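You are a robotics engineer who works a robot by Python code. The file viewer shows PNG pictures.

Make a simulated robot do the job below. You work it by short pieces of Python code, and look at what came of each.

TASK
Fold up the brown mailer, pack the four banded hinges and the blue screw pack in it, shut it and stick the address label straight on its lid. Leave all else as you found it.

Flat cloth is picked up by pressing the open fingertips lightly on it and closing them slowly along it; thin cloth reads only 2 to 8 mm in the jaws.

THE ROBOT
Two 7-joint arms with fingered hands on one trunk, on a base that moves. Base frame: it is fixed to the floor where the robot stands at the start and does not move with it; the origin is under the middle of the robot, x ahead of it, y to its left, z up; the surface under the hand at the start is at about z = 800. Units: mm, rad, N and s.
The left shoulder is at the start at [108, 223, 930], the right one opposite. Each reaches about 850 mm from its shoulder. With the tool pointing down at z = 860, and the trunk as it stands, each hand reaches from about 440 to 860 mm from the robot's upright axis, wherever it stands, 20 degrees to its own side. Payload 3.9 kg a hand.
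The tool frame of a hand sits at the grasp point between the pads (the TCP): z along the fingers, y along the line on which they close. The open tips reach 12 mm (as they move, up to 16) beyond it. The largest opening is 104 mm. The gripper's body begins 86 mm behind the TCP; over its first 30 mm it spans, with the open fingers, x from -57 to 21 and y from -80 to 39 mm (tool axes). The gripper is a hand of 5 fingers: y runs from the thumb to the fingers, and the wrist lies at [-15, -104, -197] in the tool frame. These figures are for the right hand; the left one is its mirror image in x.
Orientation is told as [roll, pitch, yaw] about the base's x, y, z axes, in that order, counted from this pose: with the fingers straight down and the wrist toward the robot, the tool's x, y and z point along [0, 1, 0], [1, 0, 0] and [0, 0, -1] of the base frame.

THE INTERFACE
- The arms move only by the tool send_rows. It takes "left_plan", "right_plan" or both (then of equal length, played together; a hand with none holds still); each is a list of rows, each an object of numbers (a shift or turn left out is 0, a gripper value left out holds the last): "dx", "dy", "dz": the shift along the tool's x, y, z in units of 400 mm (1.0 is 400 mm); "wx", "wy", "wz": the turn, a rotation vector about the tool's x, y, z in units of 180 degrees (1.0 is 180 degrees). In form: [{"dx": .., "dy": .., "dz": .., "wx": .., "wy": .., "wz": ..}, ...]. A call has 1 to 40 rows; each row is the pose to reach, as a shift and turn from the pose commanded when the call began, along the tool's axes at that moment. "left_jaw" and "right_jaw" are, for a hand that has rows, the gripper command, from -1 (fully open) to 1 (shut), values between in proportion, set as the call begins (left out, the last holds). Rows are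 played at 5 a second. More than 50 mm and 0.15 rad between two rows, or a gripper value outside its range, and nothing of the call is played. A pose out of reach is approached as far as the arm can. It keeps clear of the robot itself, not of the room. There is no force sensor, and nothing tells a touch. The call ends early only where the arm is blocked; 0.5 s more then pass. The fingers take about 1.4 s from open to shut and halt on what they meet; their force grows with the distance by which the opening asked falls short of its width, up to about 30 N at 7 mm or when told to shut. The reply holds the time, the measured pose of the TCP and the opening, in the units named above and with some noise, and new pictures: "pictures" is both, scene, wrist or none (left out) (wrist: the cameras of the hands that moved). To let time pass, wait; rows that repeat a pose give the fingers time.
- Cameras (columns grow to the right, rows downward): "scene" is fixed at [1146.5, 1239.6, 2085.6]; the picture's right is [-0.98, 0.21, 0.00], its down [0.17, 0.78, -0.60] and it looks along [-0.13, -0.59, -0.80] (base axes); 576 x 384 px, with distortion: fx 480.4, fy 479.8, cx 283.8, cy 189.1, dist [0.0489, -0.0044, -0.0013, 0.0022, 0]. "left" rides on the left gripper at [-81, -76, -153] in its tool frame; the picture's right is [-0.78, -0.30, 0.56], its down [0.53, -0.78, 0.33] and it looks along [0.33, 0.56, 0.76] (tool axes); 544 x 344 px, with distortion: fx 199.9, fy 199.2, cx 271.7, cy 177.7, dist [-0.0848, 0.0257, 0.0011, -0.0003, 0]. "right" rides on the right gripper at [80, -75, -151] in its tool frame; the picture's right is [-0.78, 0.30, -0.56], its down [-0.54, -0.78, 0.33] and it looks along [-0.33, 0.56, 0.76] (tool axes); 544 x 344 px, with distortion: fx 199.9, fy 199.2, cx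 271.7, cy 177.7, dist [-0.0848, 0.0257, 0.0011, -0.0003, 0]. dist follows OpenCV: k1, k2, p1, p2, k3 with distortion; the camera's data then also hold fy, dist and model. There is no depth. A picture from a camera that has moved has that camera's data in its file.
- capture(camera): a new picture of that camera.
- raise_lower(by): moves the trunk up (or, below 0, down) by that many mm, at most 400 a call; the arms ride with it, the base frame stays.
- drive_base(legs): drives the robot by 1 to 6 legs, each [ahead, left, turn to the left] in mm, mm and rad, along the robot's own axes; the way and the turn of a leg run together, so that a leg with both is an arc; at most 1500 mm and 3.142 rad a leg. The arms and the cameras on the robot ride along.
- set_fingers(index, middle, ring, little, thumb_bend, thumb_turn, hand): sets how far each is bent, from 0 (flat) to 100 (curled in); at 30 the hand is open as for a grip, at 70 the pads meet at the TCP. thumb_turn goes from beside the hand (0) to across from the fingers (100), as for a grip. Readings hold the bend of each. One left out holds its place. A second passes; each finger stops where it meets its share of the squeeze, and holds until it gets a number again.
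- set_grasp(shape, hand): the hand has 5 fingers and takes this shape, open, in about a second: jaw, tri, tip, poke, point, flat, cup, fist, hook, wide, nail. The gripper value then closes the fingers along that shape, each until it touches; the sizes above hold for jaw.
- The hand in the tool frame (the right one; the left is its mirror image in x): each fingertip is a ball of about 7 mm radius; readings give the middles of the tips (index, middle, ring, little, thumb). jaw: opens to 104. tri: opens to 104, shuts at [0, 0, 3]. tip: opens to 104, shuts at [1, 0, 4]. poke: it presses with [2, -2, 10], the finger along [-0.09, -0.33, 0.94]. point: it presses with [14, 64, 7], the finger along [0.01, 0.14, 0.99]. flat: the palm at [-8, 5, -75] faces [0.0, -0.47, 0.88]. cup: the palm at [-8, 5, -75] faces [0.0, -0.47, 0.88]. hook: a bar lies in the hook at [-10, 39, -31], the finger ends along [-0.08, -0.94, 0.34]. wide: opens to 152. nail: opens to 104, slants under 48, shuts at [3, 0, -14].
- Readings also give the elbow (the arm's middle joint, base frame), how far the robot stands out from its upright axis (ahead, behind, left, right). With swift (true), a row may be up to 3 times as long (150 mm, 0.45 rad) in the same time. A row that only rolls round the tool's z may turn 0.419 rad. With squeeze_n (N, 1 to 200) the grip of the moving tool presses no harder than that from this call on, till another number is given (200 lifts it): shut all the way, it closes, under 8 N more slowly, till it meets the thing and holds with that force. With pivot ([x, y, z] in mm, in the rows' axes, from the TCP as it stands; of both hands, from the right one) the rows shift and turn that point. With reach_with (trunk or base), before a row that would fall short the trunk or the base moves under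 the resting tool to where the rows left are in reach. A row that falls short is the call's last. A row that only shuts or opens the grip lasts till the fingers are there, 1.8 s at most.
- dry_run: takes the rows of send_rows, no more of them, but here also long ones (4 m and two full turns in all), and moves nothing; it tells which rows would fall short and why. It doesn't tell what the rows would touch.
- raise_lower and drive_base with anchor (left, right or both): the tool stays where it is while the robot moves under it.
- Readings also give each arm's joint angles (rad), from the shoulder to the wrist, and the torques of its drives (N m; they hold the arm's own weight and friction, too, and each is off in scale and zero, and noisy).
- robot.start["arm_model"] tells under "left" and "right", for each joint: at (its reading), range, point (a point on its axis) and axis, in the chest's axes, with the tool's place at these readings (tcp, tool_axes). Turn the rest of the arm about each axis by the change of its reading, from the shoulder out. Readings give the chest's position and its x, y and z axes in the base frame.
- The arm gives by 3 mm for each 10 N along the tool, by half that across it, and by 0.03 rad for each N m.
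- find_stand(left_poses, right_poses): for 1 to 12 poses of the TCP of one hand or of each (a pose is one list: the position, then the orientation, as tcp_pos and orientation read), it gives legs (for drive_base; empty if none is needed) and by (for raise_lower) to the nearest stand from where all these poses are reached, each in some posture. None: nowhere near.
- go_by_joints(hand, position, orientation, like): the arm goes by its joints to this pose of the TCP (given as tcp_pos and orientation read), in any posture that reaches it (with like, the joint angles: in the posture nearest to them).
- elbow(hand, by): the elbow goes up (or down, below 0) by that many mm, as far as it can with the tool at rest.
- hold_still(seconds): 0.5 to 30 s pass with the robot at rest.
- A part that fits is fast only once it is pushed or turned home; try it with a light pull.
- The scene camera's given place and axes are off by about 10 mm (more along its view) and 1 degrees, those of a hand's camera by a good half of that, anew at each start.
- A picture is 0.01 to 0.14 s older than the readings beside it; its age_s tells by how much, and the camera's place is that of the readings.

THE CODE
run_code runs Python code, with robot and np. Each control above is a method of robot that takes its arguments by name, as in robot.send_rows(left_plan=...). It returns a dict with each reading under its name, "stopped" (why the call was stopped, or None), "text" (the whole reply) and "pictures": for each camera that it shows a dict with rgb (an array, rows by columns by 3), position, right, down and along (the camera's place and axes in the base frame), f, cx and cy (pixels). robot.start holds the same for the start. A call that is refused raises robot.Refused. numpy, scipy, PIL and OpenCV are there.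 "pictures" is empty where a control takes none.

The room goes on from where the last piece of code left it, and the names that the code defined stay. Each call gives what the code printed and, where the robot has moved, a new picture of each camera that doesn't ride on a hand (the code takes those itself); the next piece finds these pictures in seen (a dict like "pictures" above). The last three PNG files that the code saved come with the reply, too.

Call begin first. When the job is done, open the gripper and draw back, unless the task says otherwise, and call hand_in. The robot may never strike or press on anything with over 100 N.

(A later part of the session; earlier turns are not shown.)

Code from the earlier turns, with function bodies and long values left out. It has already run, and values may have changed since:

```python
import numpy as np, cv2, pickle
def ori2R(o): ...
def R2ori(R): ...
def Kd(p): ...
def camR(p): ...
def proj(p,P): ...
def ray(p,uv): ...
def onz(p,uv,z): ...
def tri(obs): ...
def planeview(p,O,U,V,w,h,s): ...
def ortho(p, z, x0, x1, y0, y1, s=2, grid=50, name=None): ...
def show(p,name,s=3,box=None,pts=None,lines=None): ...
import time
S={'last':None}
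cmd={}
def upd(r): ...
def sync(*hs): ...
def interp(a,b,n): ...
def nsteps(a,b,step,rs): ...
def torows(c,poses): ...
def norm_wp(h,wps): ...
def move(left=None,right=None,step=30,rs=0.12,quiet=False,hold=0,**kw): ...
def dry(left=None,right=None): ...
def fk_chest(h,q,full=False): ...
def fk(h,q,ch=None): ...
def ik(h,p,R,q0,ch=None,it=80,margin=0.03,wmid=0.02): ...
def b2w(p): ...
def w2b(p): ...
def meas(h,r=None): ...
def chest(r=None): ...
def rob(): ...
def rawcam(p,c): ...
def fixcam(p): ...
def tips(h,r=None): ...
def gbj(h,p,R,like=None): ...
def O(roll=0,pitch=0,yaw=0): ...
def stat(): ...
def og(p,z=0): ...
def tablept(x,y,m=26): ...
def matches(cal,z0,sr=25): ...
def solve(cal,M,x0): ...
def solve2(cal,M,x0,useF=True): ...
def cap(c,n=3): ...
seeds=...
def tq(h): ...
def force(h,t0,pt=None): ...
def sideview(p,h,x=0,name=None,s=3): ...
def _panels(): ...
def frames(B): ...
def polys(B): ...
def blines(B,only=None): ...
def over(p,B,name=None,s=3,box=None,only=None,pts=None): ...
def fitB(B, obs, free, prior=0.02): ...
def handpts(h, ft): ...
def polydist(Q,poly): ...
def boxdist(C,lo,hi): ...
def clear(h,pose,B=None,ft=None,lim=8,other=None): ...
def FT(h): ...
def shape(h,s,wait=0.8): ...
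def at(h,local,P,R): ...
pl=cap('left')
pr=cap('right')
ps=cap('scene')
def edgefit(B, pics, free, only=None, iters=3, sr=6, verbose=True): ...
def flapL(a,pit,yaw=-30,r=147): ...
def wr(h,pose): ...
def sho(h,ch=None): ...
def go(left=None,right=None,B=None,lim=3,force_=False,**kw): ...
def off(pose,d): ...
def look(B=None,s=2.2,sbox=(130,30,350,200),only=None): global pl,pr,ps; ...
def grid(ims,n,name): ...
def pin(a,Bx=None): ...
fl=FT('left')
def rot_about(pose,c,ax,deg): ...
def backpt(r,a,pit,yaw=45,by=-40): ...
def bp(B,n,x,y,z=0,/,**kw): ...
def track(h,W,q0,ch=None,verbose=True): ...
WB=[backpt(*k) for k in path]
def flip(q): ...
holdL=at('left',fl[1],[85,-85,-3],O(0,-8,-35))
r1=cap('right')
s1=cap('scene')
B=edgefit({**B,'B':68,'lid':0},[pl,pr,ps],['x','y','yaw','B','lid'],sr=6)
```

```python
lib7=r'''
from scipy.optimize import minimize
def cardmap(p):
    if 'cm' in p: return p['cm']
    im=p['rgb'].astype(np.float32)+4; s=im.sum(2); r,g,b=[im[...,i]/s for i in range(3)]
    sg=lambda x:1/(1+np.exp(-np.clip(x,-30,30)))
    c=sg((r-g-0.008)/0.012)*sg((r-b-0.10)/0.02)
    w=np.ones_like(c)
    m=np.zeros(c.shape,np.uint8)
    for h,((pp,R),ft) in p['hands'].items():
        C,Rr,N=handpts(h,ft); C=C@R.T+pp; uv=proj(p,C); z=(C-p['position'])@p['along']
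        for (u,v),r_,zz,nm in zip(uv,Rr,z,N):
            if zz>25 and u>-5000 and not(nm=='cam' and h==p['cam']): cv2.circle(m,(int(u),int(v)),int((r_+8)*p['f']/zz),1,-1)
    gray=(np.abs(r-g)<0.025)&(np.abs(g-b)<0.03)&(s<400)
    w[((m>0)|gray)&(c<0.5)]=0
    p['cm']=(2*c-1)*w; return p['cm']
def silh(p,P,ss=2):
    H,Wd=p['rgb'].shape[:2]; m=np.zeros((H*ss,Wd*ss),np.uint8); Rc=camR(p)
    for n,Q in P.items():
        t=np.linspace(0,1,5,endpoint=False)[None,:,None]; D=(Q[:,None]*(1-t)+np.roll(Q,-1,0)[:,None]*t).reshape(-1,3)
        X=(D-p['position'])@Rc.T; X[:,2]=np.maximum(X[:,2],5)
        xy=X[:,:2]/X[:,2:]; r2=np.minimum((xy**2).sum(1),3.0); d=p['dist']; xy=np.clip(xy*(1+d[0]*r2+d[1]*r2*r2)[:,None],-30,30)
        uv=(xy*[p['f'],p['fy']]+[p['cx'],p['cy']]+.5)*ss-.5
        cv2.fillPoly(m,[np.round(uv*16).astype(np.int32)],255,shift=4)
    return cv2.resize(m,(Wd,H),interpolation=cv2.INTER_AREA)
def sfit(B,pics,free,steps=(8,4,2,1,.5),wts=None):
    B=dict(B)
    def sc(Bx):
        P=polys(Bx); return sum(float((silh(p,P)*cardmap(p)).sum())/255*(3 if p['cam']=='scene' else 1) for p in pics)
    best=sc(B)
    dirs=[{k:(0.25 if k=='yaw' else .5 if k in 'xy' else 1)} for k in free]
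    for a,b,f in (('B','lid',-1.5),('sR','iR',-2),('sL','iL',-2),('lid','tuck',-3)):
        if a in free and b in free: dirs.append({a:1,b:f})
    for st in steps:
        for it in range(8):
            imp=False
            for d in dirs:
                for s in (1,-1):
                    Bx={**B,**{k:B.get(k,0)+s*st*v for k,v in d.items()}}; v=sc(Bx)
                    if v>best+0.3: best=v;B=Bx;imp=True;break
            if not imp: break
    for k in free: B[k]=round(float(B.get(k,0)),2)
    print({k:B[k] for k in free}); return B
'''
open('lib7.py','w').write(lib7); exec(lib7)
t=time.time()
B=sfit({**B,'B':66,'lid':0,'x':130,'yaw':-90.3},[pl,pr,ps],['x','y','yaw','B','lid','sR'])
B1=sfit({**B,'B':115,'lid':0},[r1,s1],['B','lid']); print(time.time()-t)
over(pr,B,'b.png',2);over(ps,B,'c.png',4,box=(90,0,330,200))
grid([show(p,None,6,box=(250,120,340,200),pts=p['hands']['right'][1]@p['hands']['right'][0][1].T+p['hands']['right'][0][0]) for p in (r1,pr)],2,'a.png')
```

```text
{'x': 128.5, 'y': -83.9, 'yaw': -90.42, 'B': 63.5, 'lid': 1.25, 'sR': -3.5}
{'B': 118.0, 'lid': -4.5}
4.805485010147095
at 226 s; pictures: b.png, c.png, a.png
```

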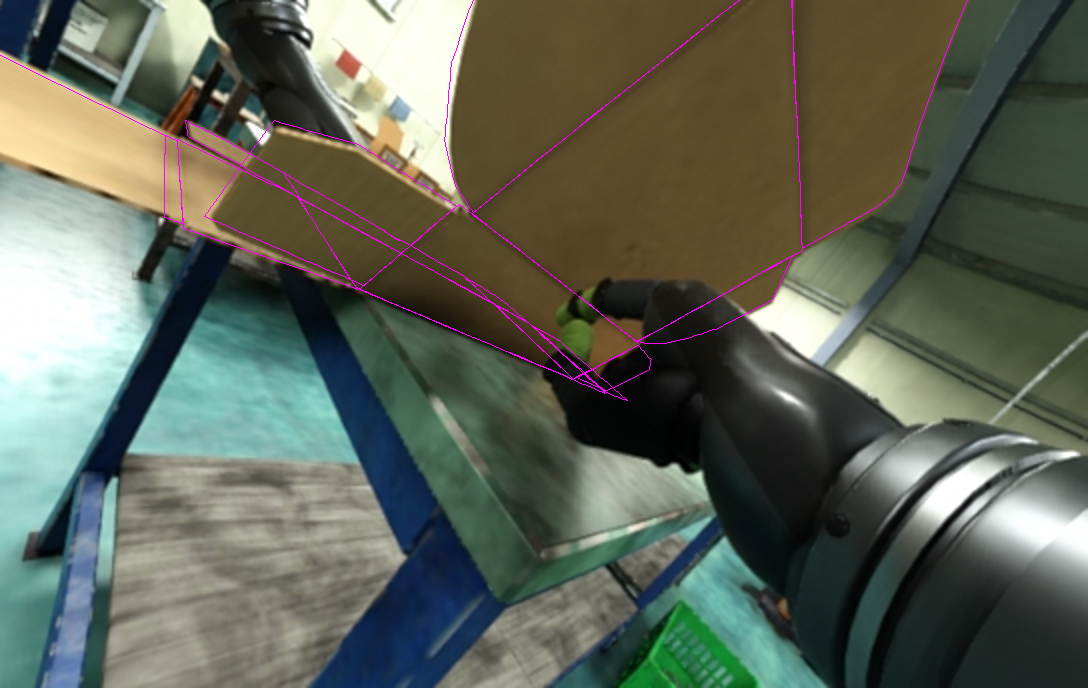

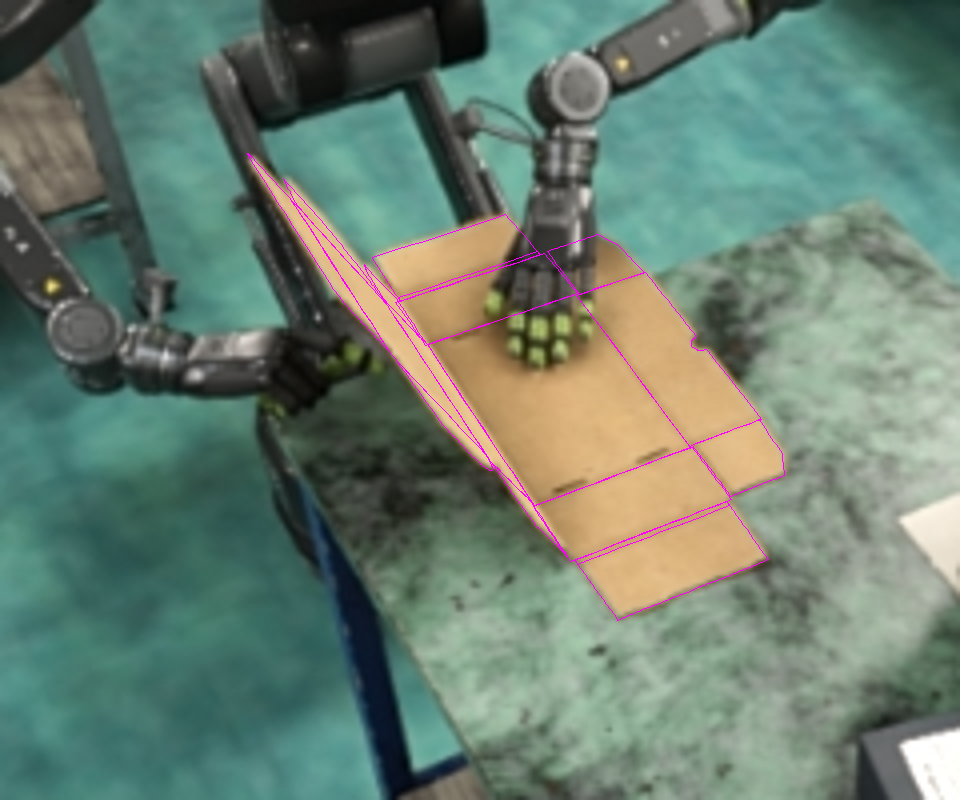

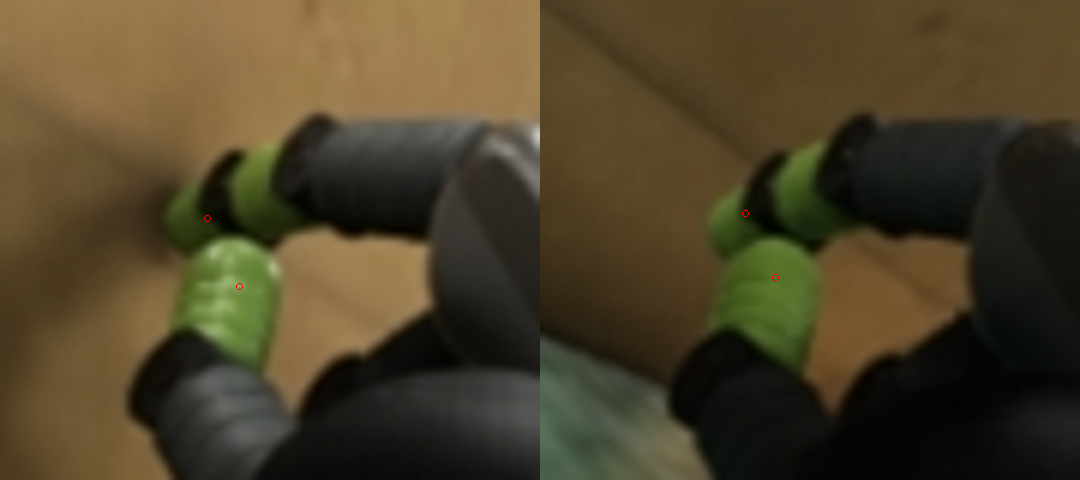

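```python
B['x']=129.7;B['y']=-84.7;B['sR']=-2
holdL=at('left',fl[1],[105,-45,-2],O(0,-8,-52))
print(clear('left',holdL,{**B,'B':146,'lid':6},lim=15))
go(left=[off(cmd['left'],[0,0,25]),off(holdL,[0,0,24])],step=20); go(left=holdL,step=6)
def overB(a):
    up=[backpt(66,x,-45 if x<110 else -40 if x<130 else -35,55) for x in np.linspace(60,a,7)]
    go(right=up,step=10,hold=2)
    r1=cap('right'); s1=cap('scene'); B1=sfit({**B,'B':a,'lid':0},[r1,s1],['B','lid'],steps=(4,2,1))
    go(right=up[-2::-1]+[off(up[0],[-10,-25,10])],step=10,hold=4)
    return r1,s1,B1
r1,s1,B1=overB(140)
look(); B=sfit({**B,'B':85},[pl,pr,ps],['x','y','yaw','B','lid'])
grid([over(r1,B1,s=1.5),over(s1,B1,s=3,box=(90,0,330,200))],2,'a.png');over(pr,B,'b.png',2);over(ps,B,'c.png',4,box=(90,0,330,200))
```

```text
{'table:little': 4, 'table:ring': -5, 'table:middle': -8, 'table:thumb': 10, 'table:index': -5, 'base:little': 7, 'base:ring': -7, 'base:middle': -6, 'base:thumb': 8, 'base:index': -7, 'F:little': 2, 'F:ring': 5, 'F:middle': 12, 'F:thumb': 9, 'eFR:thumb': 14}
left at [31.3 28.9 -9.1] err [-1.5 -0.4  2.4] rot 0.007 w 0.0 t 228.7
left at [ 32.6  29.  -31.6] err [-0.1 -0.3  3.9] rot 0.021 w 0.0 t 230.0
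right at [  71.2 -170.3   16.6] err [0.3 1.2 1.4] rot 0.011 w 95.8 t 234.1
{'B': 140.0, 'lid': -6.0}
right at [  64.2 -275.4   19.9] err [-0.   1.  -0.2] rot 0.006 w 0.0 t 238.0
{'x': 127.45, 'y': -80.7, 'yaw': -90.42, 'B': 90.5, 'lid': 3.25}
at 238 s; pictures: scene, a.png, b.png, c.png
```

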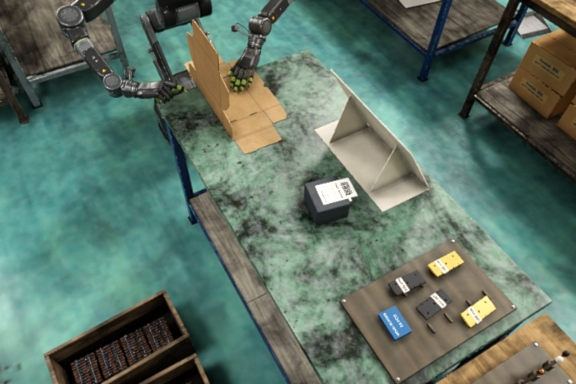

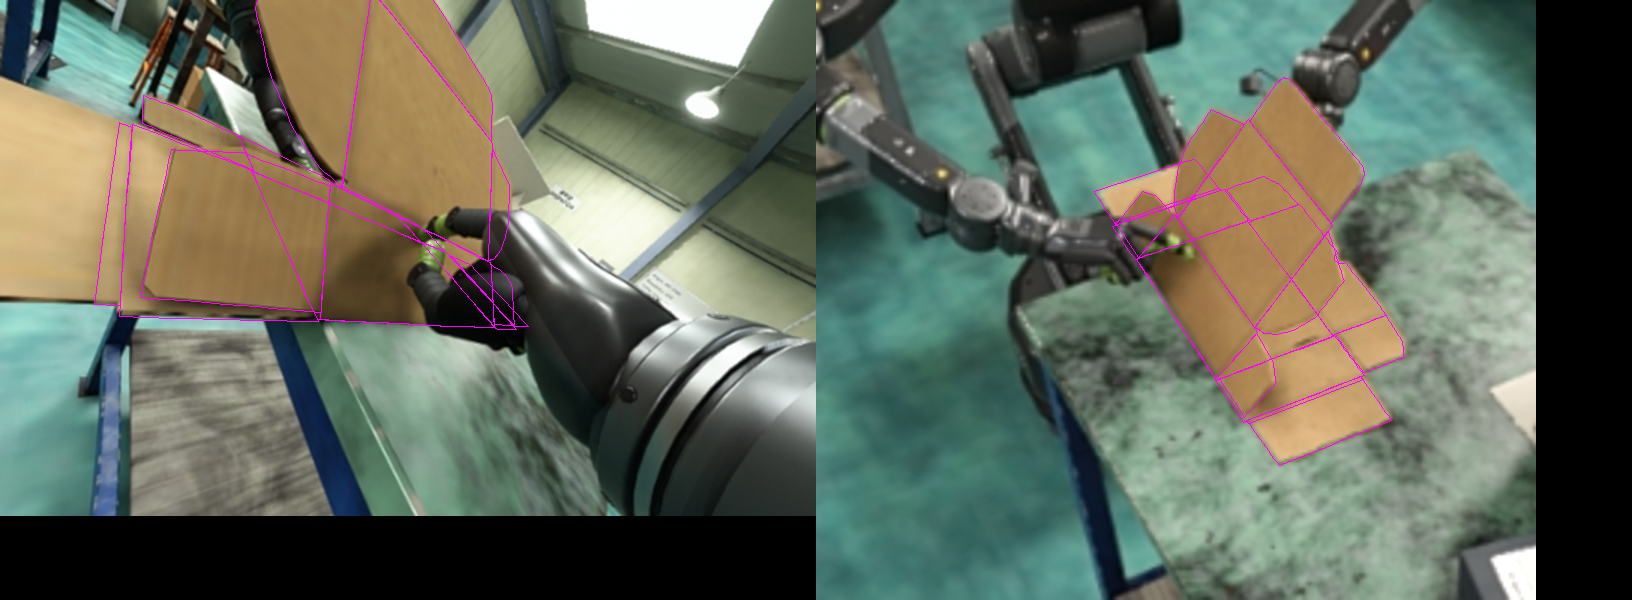

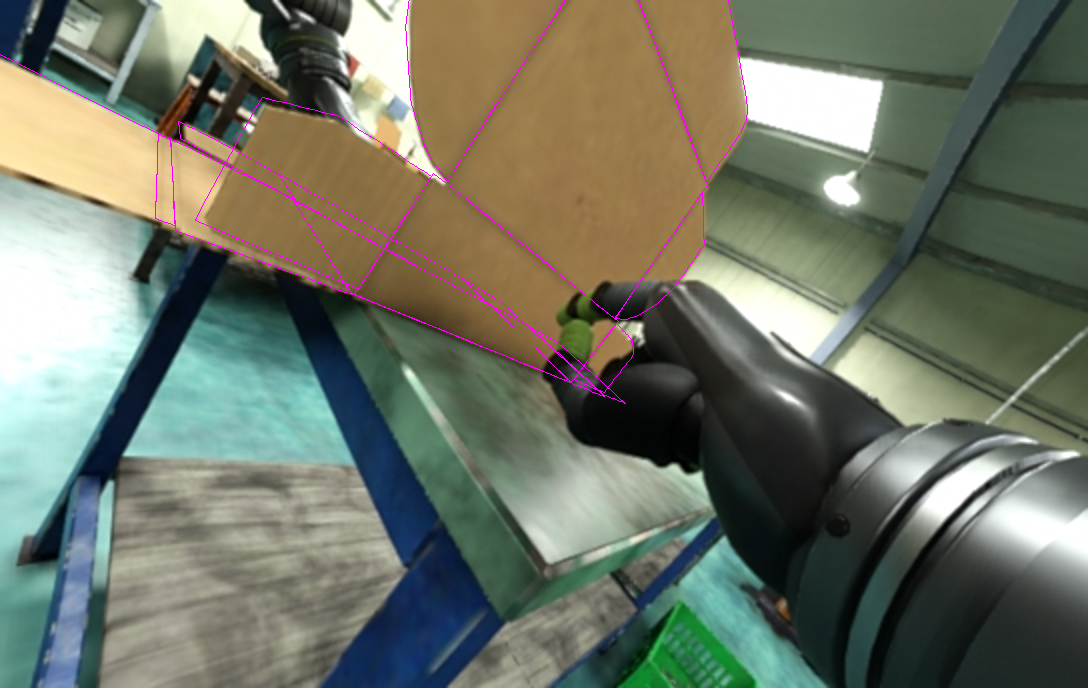

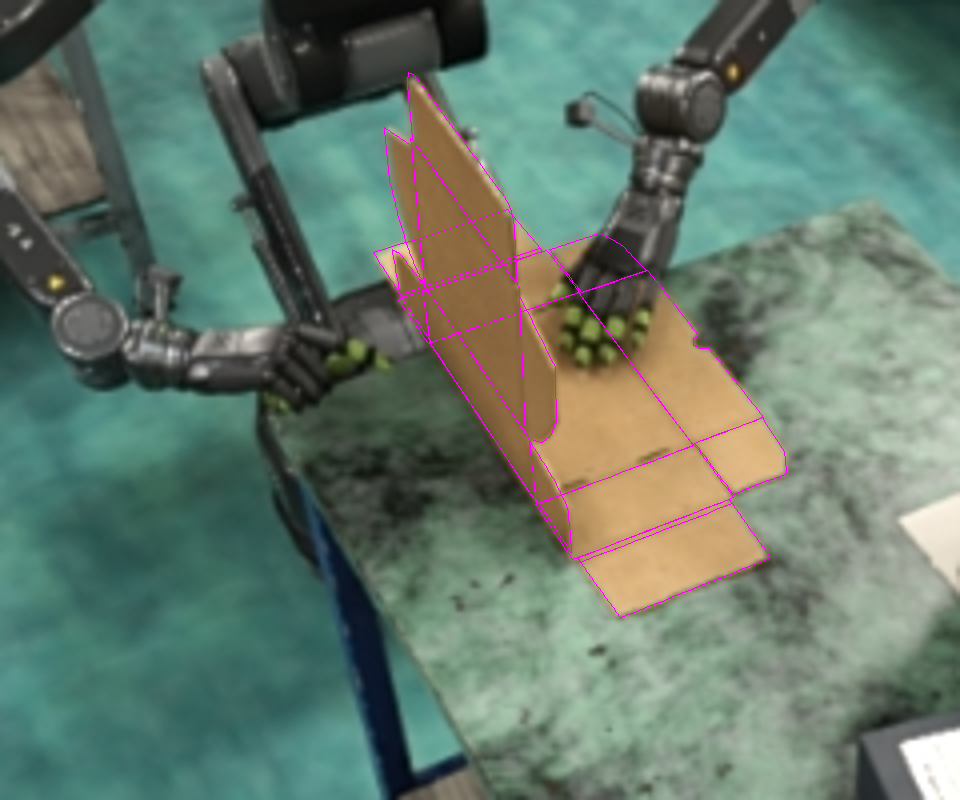

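```python
B.update(x=129,y=-83,yaw=-90.4,B=92,lid=1)
go(left=off(cmd['left'],[0,0,30]),step=15)
go(left=([60,200,150],O(0,-10,-35)),right=([-40,-330,130],O(0,-20,30)),B=B,step=30)
fl=shape('left','point',0); fr=shape('right','jaw',1.2); fl=FT('left')
look(); B=sfit(B,[pl,pr,ps],['x','y','yaw','B','lid','sR']); over(pl,B,'a.png',2);over(pr,B,'b.png',2);over(ps,B,'c.png',4,box=(90,0,330,200))
holdR=(np.array([95,-90,8.]),O(0,0,0))
print(clear('right',holdR,{**B,'F':140},lim=15))
def frontpt(r,a,pit,yaw=-55,by=20): return at('left',fl[0],bp(B,'F',-81.5-r,by,-9,F=a),O(0,pit,yaw))
pathF=[(62,-5,-72,-35,-134),(62,15,-68,-35,-134),(64,25,-62,-38,-120),(65,40,-55,-45,-80),(65,60,-48,-55,-20),(65,80,-45,-60,30),(65,100,-45,-60,40),(65,120,-40,-60,40),(65,138,-35,-60,40)]
WF=[frontpt(*k) for k in pathF]; preF=off(WF[0],[-70,50,-5])
for w,k in zip(WF,pathF): print(k,clear('left',w,{**B,'F':k[1]},other=(holdR,fr)))
print(dry(left=[off(preF,[-30,0,60]),preF]+WF)); print(dry(right=[([-60,-120,160],O(0,0,0)),off(holdR,[0,0,100]),holdR])); stat()
```

```text
left at [29.7 30.7 -4.2] err [-3.   1.4  1.3] rot 0.004 w 95.8 t 238.9
left at [ 57.7 200.3 150.7] err [-2.3  0.3  0.7] rot 0.004 w 95.8 t 241.6
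right at [ -39.5 -330.5  129.5] err [ 0.5 -0.5 -0.5] rot 0.01 w 0.0 t 241.6
{'x': 127.5, 'y': -82.0, 'yaw': -90.65, 'B': 95.0, 'lid': -2.75, 'sR': -4.0}
{'table:ring': 1, 'table:middle': -2, 'table:thumb': -2, 'table:index': -2, 'base:ring': -1, 'base:middle': -4, 'base:thumb': -4, 'base:index': -4, 'F:index': 13, 'B:little': 13, 'B:palm': 12, 'lid:little': 12, 'lid:palm': 9, 'lid:wrist': 8, 'dR:wrist': 4}
(62, -5, -72, -35, -134) {'table:index': 6, 'F:index': 5, 'eFR:index': -5}
(62, 15, -68, -35, -134) {'F:index': 5, 'eFR:index': -2}
(64, 25, -62, -38, -120) {'F:index': 0, 'eFR:index': -1}
(65, 40, -55, -45, -80) {'table:little': 7, 'table:ring': 5, 'table:middle': 4, 'table:thumb': -3, 'F:index': 1}
(65, 60, -48, -55, -20) {'F:index': 1}
(65, 80, -45, -60, 30) {'F:index': 1}
(65, 100, -45, -60, 40) {'F:index': 1}
(65, 120, -40, -60, 40) {'F:index': 1}
(65, 138, -35, -60, 40) {'F:index': 1}
every row is in reach
left fingertips at the last pose, as now bent (base frame): [[984.0, -146.0, 852.0], [906.0, -196.0, 859.0], [891.0, -190.0, 862.0], [881.0, -183.0, 866.0], [959.0, -178.0, 856.0]]
right hand would fall short: row 1, 2, 3 (row 1: joint 7 at its end (1 is at the shoulder); short by 214.0 mm and 0.628 rad; another posture of the arm reaches the last pose; with reach_with the robot looks for a place from which the rows are in reach)
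right fingertips at the last pose, as now bent (base frame): [[1029.0, -147.0, 804.0], [1045.0, -142.0, 803.0], [1061.0, -136.0, 807.0], [1076.0, -138.0, 824.0], [1069.0, -258.0, 805.0]]
left [ 57.5 200.3 150.5] [ -0.1  -9.9 -34.8] point 0.0 [29.0, 100.0, 100.0, 100.0, 99.0, 87.0] q [1.957, 0.956, -1.614, 1.731, 1.545, -0.876, 0.232] elbow [-273.  491.  293.]
right [ -39.6 -330.3  129.5] [ -0.3 -19.9  30.6] jaw 99.2 [30.0, 30.0, 30.0, 33.0, 33.0, 97.0] q [2.246, 1.559, -1.974, 2.011, -1.41, 0.67, 3.004] elbow [-456. -538.  252.]
robot [-536.16    11.388   -0.006] chest [-515.   10.  254.] tilt 0.172 [-173.0, 219.0] t 244.6
at 245 s; pictures: scene, a.png, b.png, c.png
```

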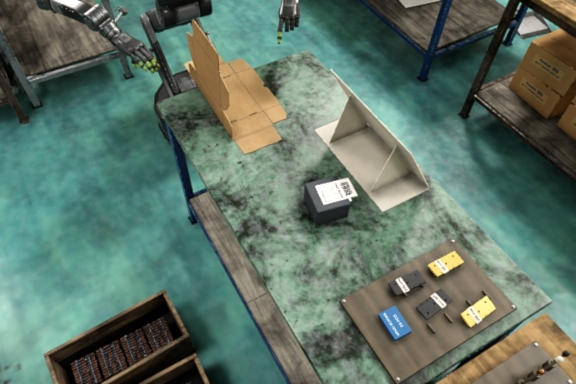

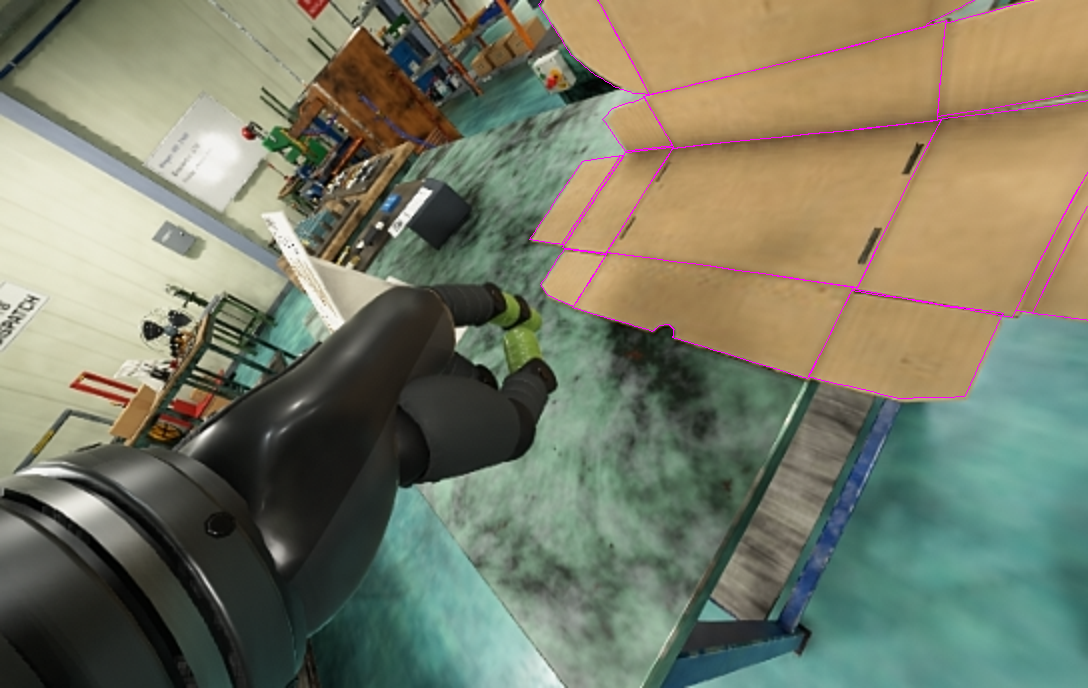

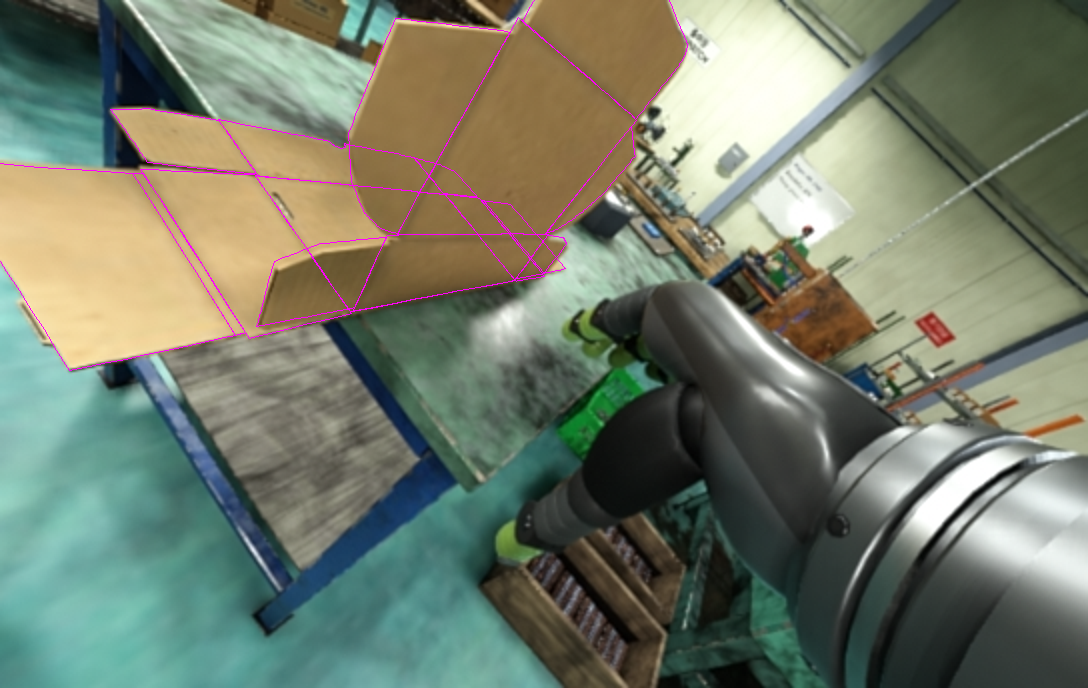

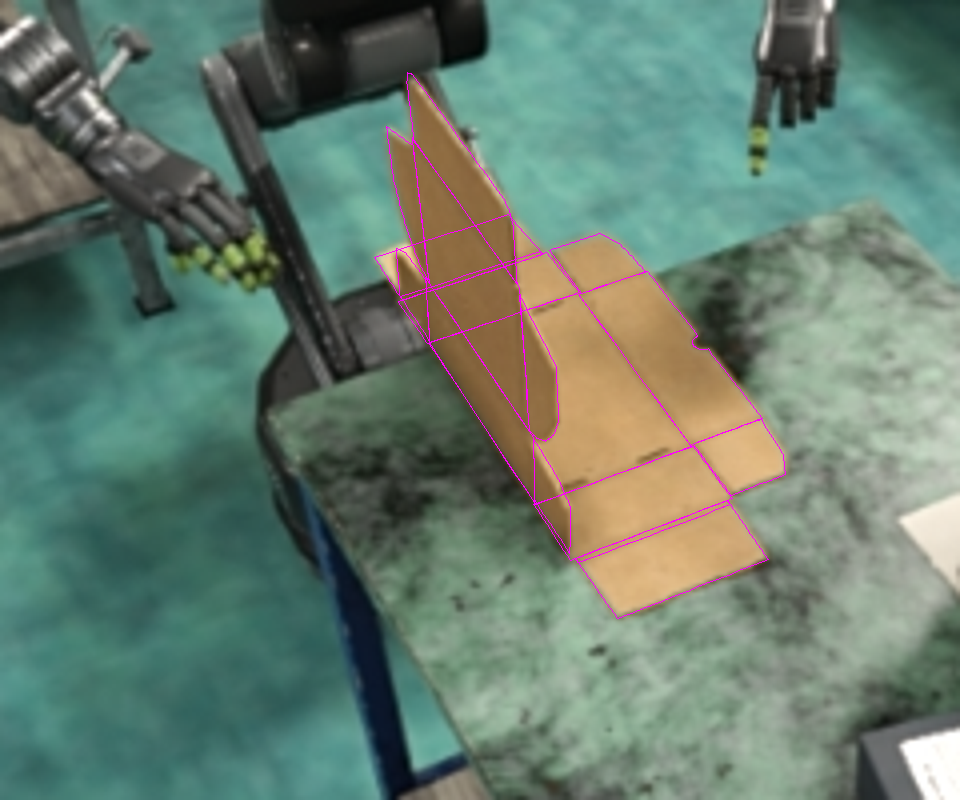

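```python
B.update(x=128.5,y=-82.7,yaw=-90.5,B=94,lid=-1.5,sR=-3)
def toA(h,pose):
    q,e,er,pts=ik(h,np.array(pose[0],float),pose[1],seeds[h]['A']); assert e<2 and er<0.02,(e,er)
    return gbj(h,np.array(pose[0],float),pose[1],like=q)
Pf=(np.array([-90,-400,160.]),O(0,-15,35))
go(right=Pf,step=30); toA('right',Pf)
holdR=(np.array([95,-86,7.]),O(0,0,-4))
print(clear('right',holdR,{**B,'F':140},lim=15))
go(right=[([-130,-300,150],O(0,0,15)),([-150,-90,130],O(0,0,-4)),off(holdR,[0,0,60]),off(holdR,[0,0,14])],B=B,step=30)
go(right=holdR,step=5)
pathF=[(62,-5,-72,-35,-134),(62,15,-66,-35,-134),(64,28,-55,-36,-124),(65,42,-45,-42,-95),(65,60,-42,-52,-30),(65,80,-42,-60,30),(65,100,-42,-60,40),(65,120,-40,-60,40),(65,138,-35,-60,40)]
WF=[frontpt(*k) for k in pathF]; preF=off(WF[0],[-70,50,-5])
for w,k in zip(WF,pathF): print(k,clear('left',w,{**B,'F':k[1]},other=(holdR,fr)))
go(left=[([-90,200,60],O(0,-40,-35)),off(preF,[-25,20,20]),preF],B=B,step=30)
go(left=WF[0],step=12); print(tips('left')[0])
look(B,sbox=(90,0,330,200))
```

```text
right at [ -91.5 -399.6  162. ] err [-1.5  0.4  2. ] rot 0.006 w 99.2 t 245.8
right gbj None [ -89.5 -399.6  162.8] [1.491, 1.696, -1.122, 1.89, 2.058, -0.929, -0.501]
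{'table:ring': 0, 'table:middle': -3, 'table:thumb': -3, 'table:index': -3, 'base:little': 15, 'base:ring': -2, 'base:middle': -5, 'base:thumb': -5, 'base:index': -5, 'F:thumb': 9, 'F:index': 12, 'lid:palm': 14}
right at [ 95.7 -83.7  19.8] err [ 0.7  2.3 -1.2] rot 0.009 w 99.3 t 256.0
right at [ 95.3 -83.2  12. ] err [0.3 2.8 5. ] rot 0.02 w 98.2 t 257.1
(62, -5, -72, -35, -134) {'table:index': 6, 'F:index': 5, 'eFR:index': -5}
(62, 15, -66, -35, -134) {'F:index': 5, 'eFR:index': -2}
(64, 28, -55, -36, -124) {'F:index': 1, 'eFR:index': -2}
(65, 42, -45, -42, -95) {'F:index': -1}
(65, 60, -42, -52, -30) {'F:index': 1}
(65, 80, -42, -60, 30) {'F:index': 1}
(65, 100, -42, -60, 40) {'F:index': 1}
(65, 120, -40, -60, 40) {'F:index': 1}
(65, 138, -35, -60, 40) {'F:index': 1}
left at [-83.5 133.8 -78.4] err [-1.7 -0.1 -1. ] rot 0.001 w 0.0 t 261.2
left at [-13.1  84.3 -72.3] err [-1.3  0.4  0.1] rot 0.001 w 0.0 t 263.2
[ -5.5496044   61.27380454 -13.29156878]
at 263 s; pictures: scene, a.png, b.png, c.png
```

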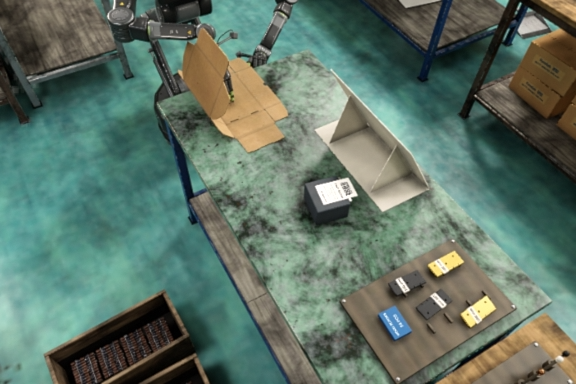

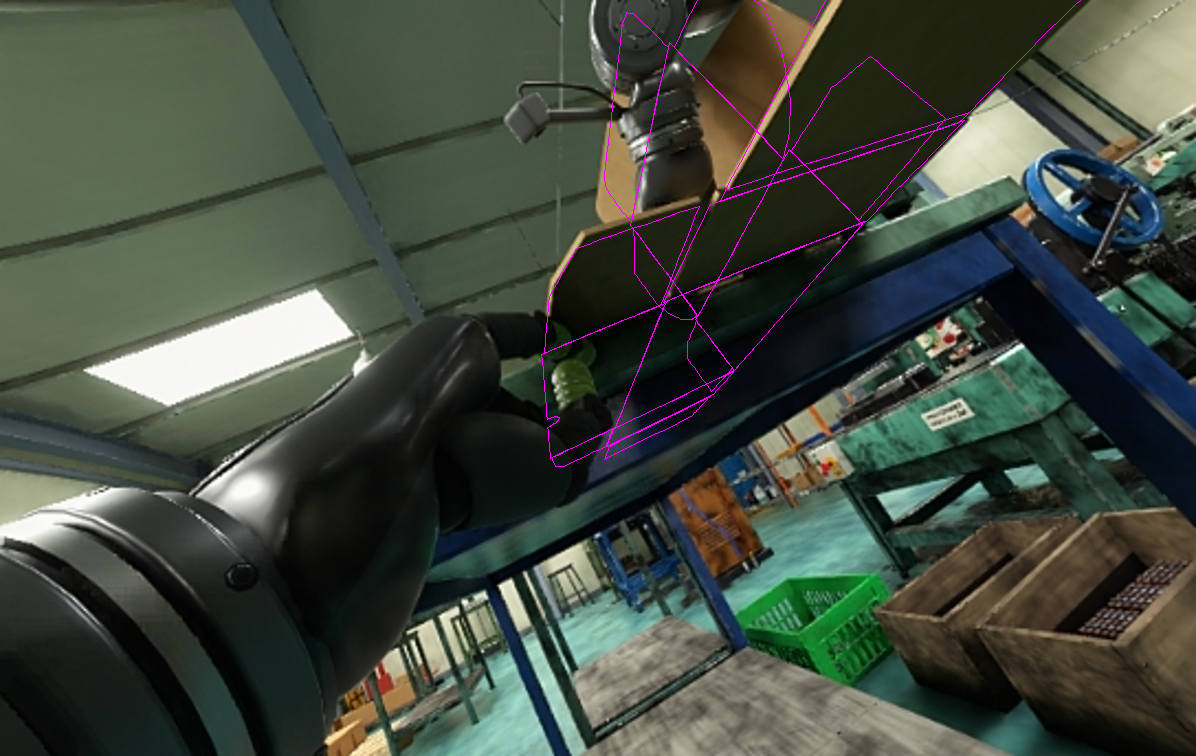

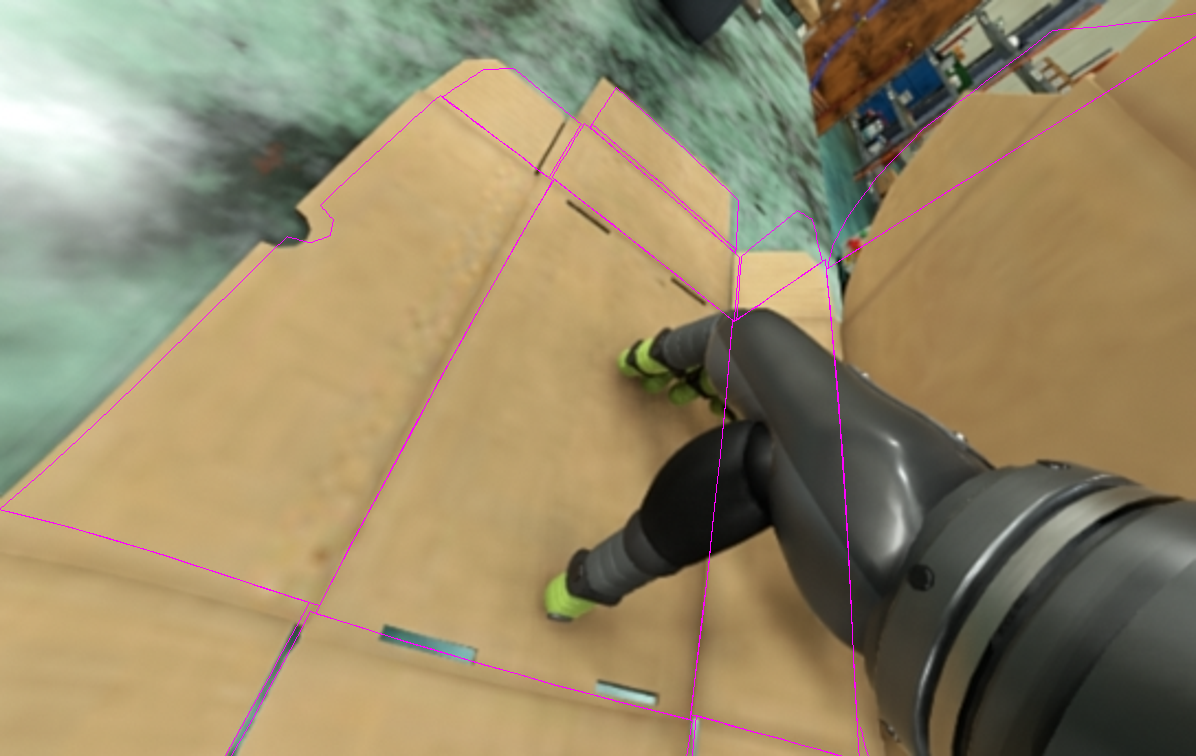

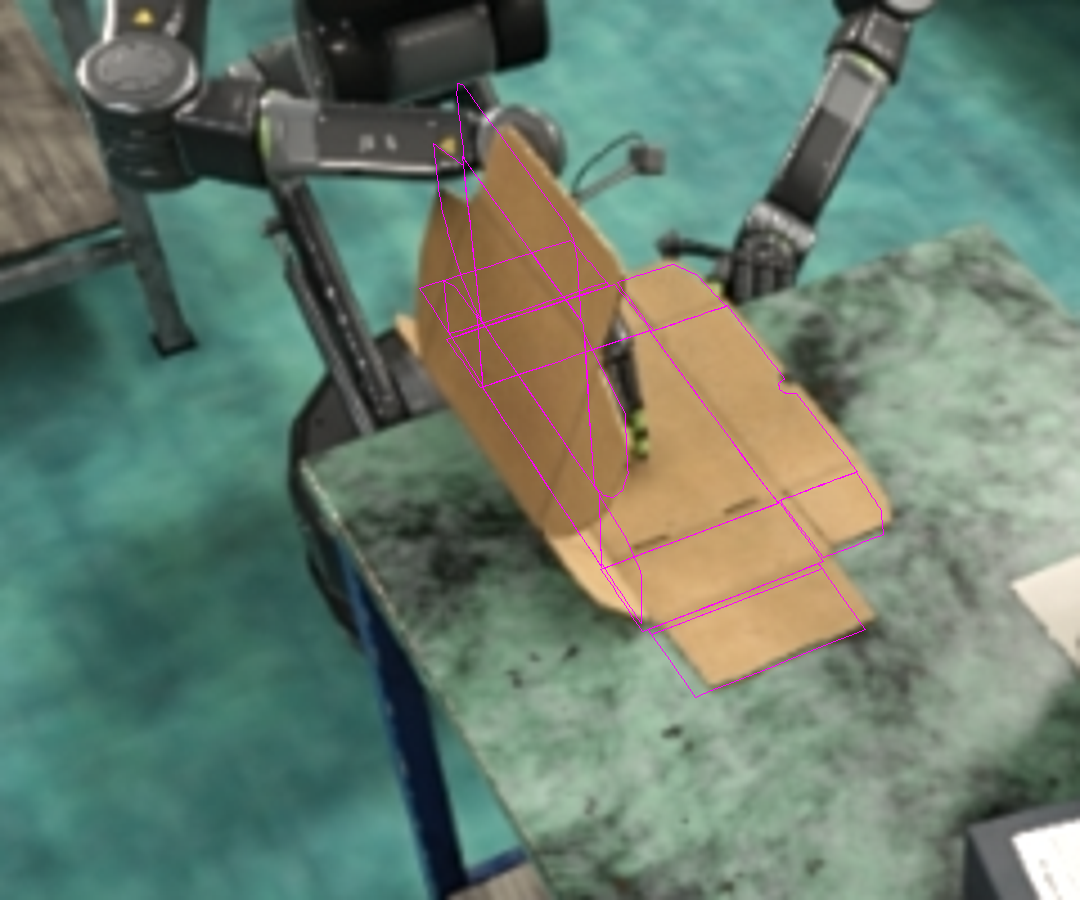

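```python
Bx=sfit({**B,'B':45,'lid':60,'x':122,'y':-80,'yaw':-88},[pr,ps,pl],['x','y','yaw','B','lid','dR','tuck'])
stat(); print(fk('right',S['last']['right_joint angles'])[2].round())
print(polys(Bx)['dR'].round())
over(pr,Bx,'b.png',2);over(ps,Bx,'c.png',4,box=(90,0,330,200));over(pl,Bx,'a.png',2)
```

```text
{'x': 124.25, 'y': -77.5, 'yaw': -88.62, 'B': 46.0, 'lid': 71.0, 'dR': 10.5, 'tuck': -4.5}
left [-13.1  84.3 -72.3] [  0.1 -72.  -35.1] point 0.0 [29.0, 100.0, 100.0, 100.0, 99.0, 87.0] q [0.719, 0.735, -1.389, 1.609, -1.885, -0.874, 2.676] elbow [-338.  440.   32.]
right [ 94.8 -83.2  12.3] [ 0.1 -1.3 -3.5] jaw 103.4 [30.0, 30.0, 30.0, 33.0, 29.0, 97.0] q [1.627, 0.475, -1.552, 1.536, 0.852, -1.267, 1.229] elbow [-180. -347.  221.]
robot [-536.16    11.388   -0.006] chest [-518.   12.  260.] tilt 0.164 [-177.0, 215.0] t 263.2
[[-482. -143.  254.]
 [-483. -212.  254.]
 [-396. -258.  245.]
 [-184. -346.  223.]
 [-119. -271.  218.]
 [ -18.  -93.  211.]
 [  16.  -95.  168.]]
[[  13. -217.   59.]
 [  -5. -212.   62.]
 [ -24. -203.   72.]
 [ -43. -190.   91.]
 [ -56. -176.  115.]
 [ -57. -149.  167.]
 [  11. -148.  193.]]
at 263 s; pictures: b.png, c.png, a.png
```

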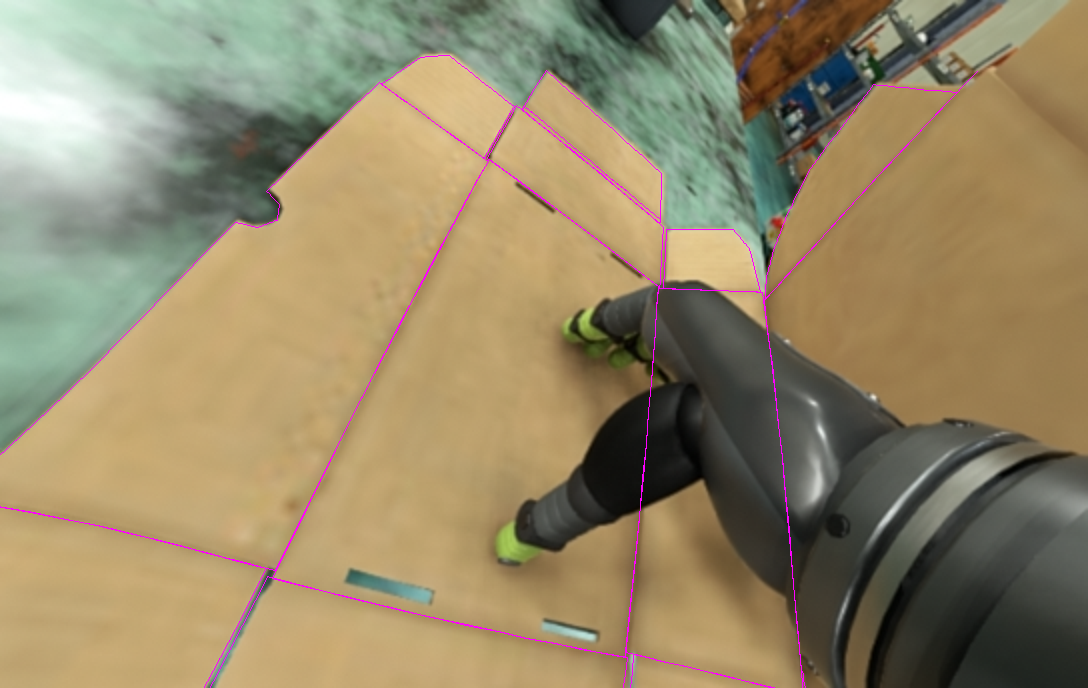

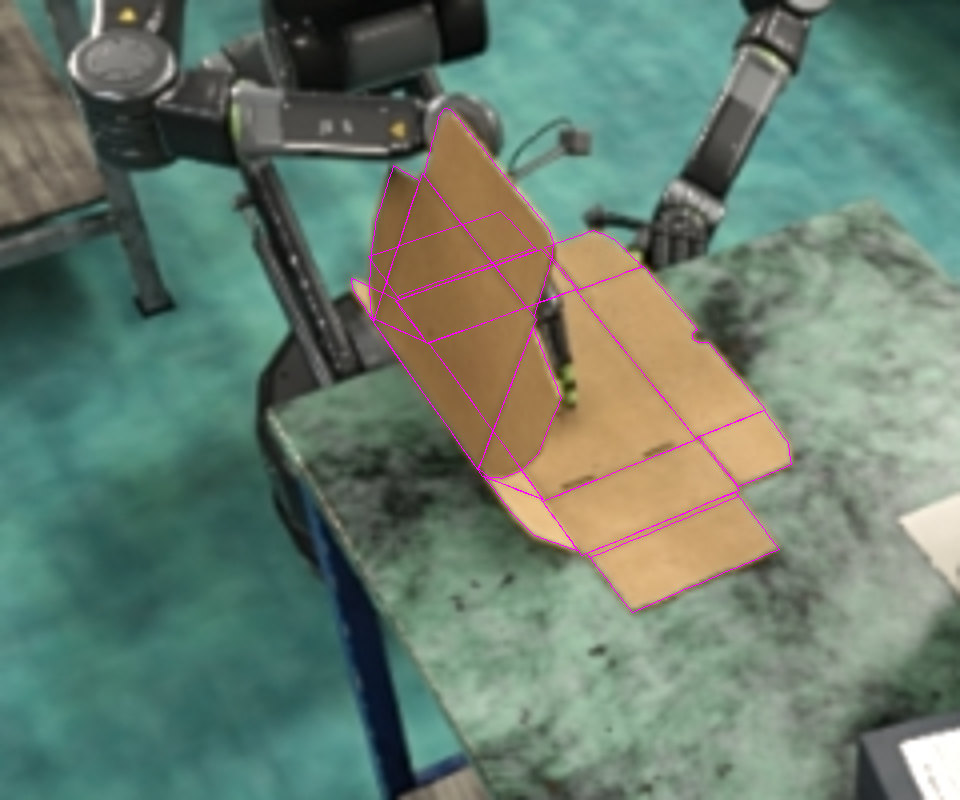

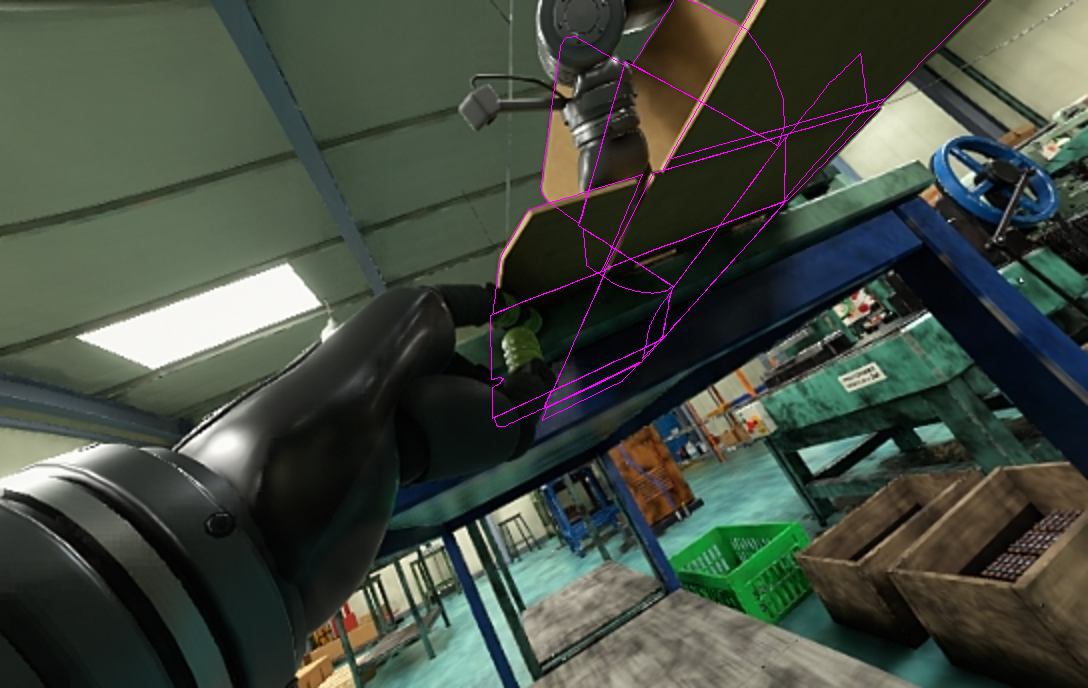

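```python
B=dict(Bx)
pathF=[(58,-5,-72,-35,-130),(60,15,-66,-35,-130),(64,28,-55,-36,-120),(64,42,-45,-42,-92),(64,60,-42,-52,-30),(63,80,-42,-60,30),(63,100,-42,-60,40),(63,120,-40,-60,40),(63,137,-35,-60,40)]
WF=[frontpt(*k) for k in pathF]
for w,k in zip(WF,pathF): print(k,(w[0]+w[1]@fl[0]).round(),clear('left',w,{**B,'F':k[1]},other=(holdR,fr)))
print(clear('right',meas('right'),{**B,'F':140},lim=8))
go(left=WF[1:5],step=10); r0=cap('right')
go(left=WF[5:],step=10,hold=2)
r1=cap('right'); l1=cap('left'); s1=cap('scene')
go(left=WF[-2:3:-1]+[off(WF[4],[-10,25,15])],step=10,hold=3)
look()
B1=sfit({**B,'F':137},[r1,l1,s1],['F','eFR','eFL'],steps=(4,2,1)); B=sfit({**B,'F':88},[pr,pl,ps],['x','y','yaw','F','eFR','eFL'],steps=(4,2,1,.5))
grid([over(r0,{**B,'F':60},s=1.5),over(r1,B1,s=1.5),over(l1,B1,s=1.5),over(pl,B,s=1.5)],2,'a.png');over(pr,B,'b.png',2);over(ps,B,'c.png',4,box=(90,0,330,200))
```

```text
(58, -5, -72, -35, -130) [ -9.  58. -13.] {'F:index': 3, 'eFR:index': -5}
(60, 15, -66, -35, -130) [-9. 61.  8.] {'F:index': 3, 'eFR:index': -2}
(64, 28, -55, -36, -120) [ 1. 62. 23.] {'F:index': -1, 'eFR:index': -2}
(64, 42, -45, -42, -92) [29. 55. 37.] {'F:index': 0}
(64, 60, -42, -52, -30) [91. 43. 52.] {'F:index': 1}
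(63, 80, -42, -60, 30) [152.  24.  61.] {'F:index': 1}
(63, 100, -42, -60, 40) [162.   3.  65.] {'F:index': 1}
(63, 120, -40, -60, 40) [163. -19.  60.] {'F:index': 1}
(63, 137, -35, -60, 40) [163. -35.  51.] {'F:index': 1}
{'table:ring': 7, 'table:middle': 2, 'table:thumb': 1, 'table:index': 3, 'base:ring': 5, 'base:middle': 0, 'base:thumb': -1, 'base:index': 2}
left at [72.8 89.7 10.7] err [-1.5  1.3  0.3] rot 0.006 w 95.9 t 267.3
left at [151.4  18.7  18.8] err [1.1 2.4 3.8] rot 0.017 w 0.0 t 271.8
left at [ 63.2 115.4  25.4] err [-1.2  2.  -0. ] rot 0.007 w 0.0 t 277.9
{'F': 115.0, 'eFR': 0.0, 'eFL': 13.0}
{'x': 128.5, 'y': -79.5, 'yaw': -90.87, 'F': 92.5, 'eFR': 16.0, 'eFL': -0.5}
at 279 s; pictures: scene, a.png, b.png, c.png
```

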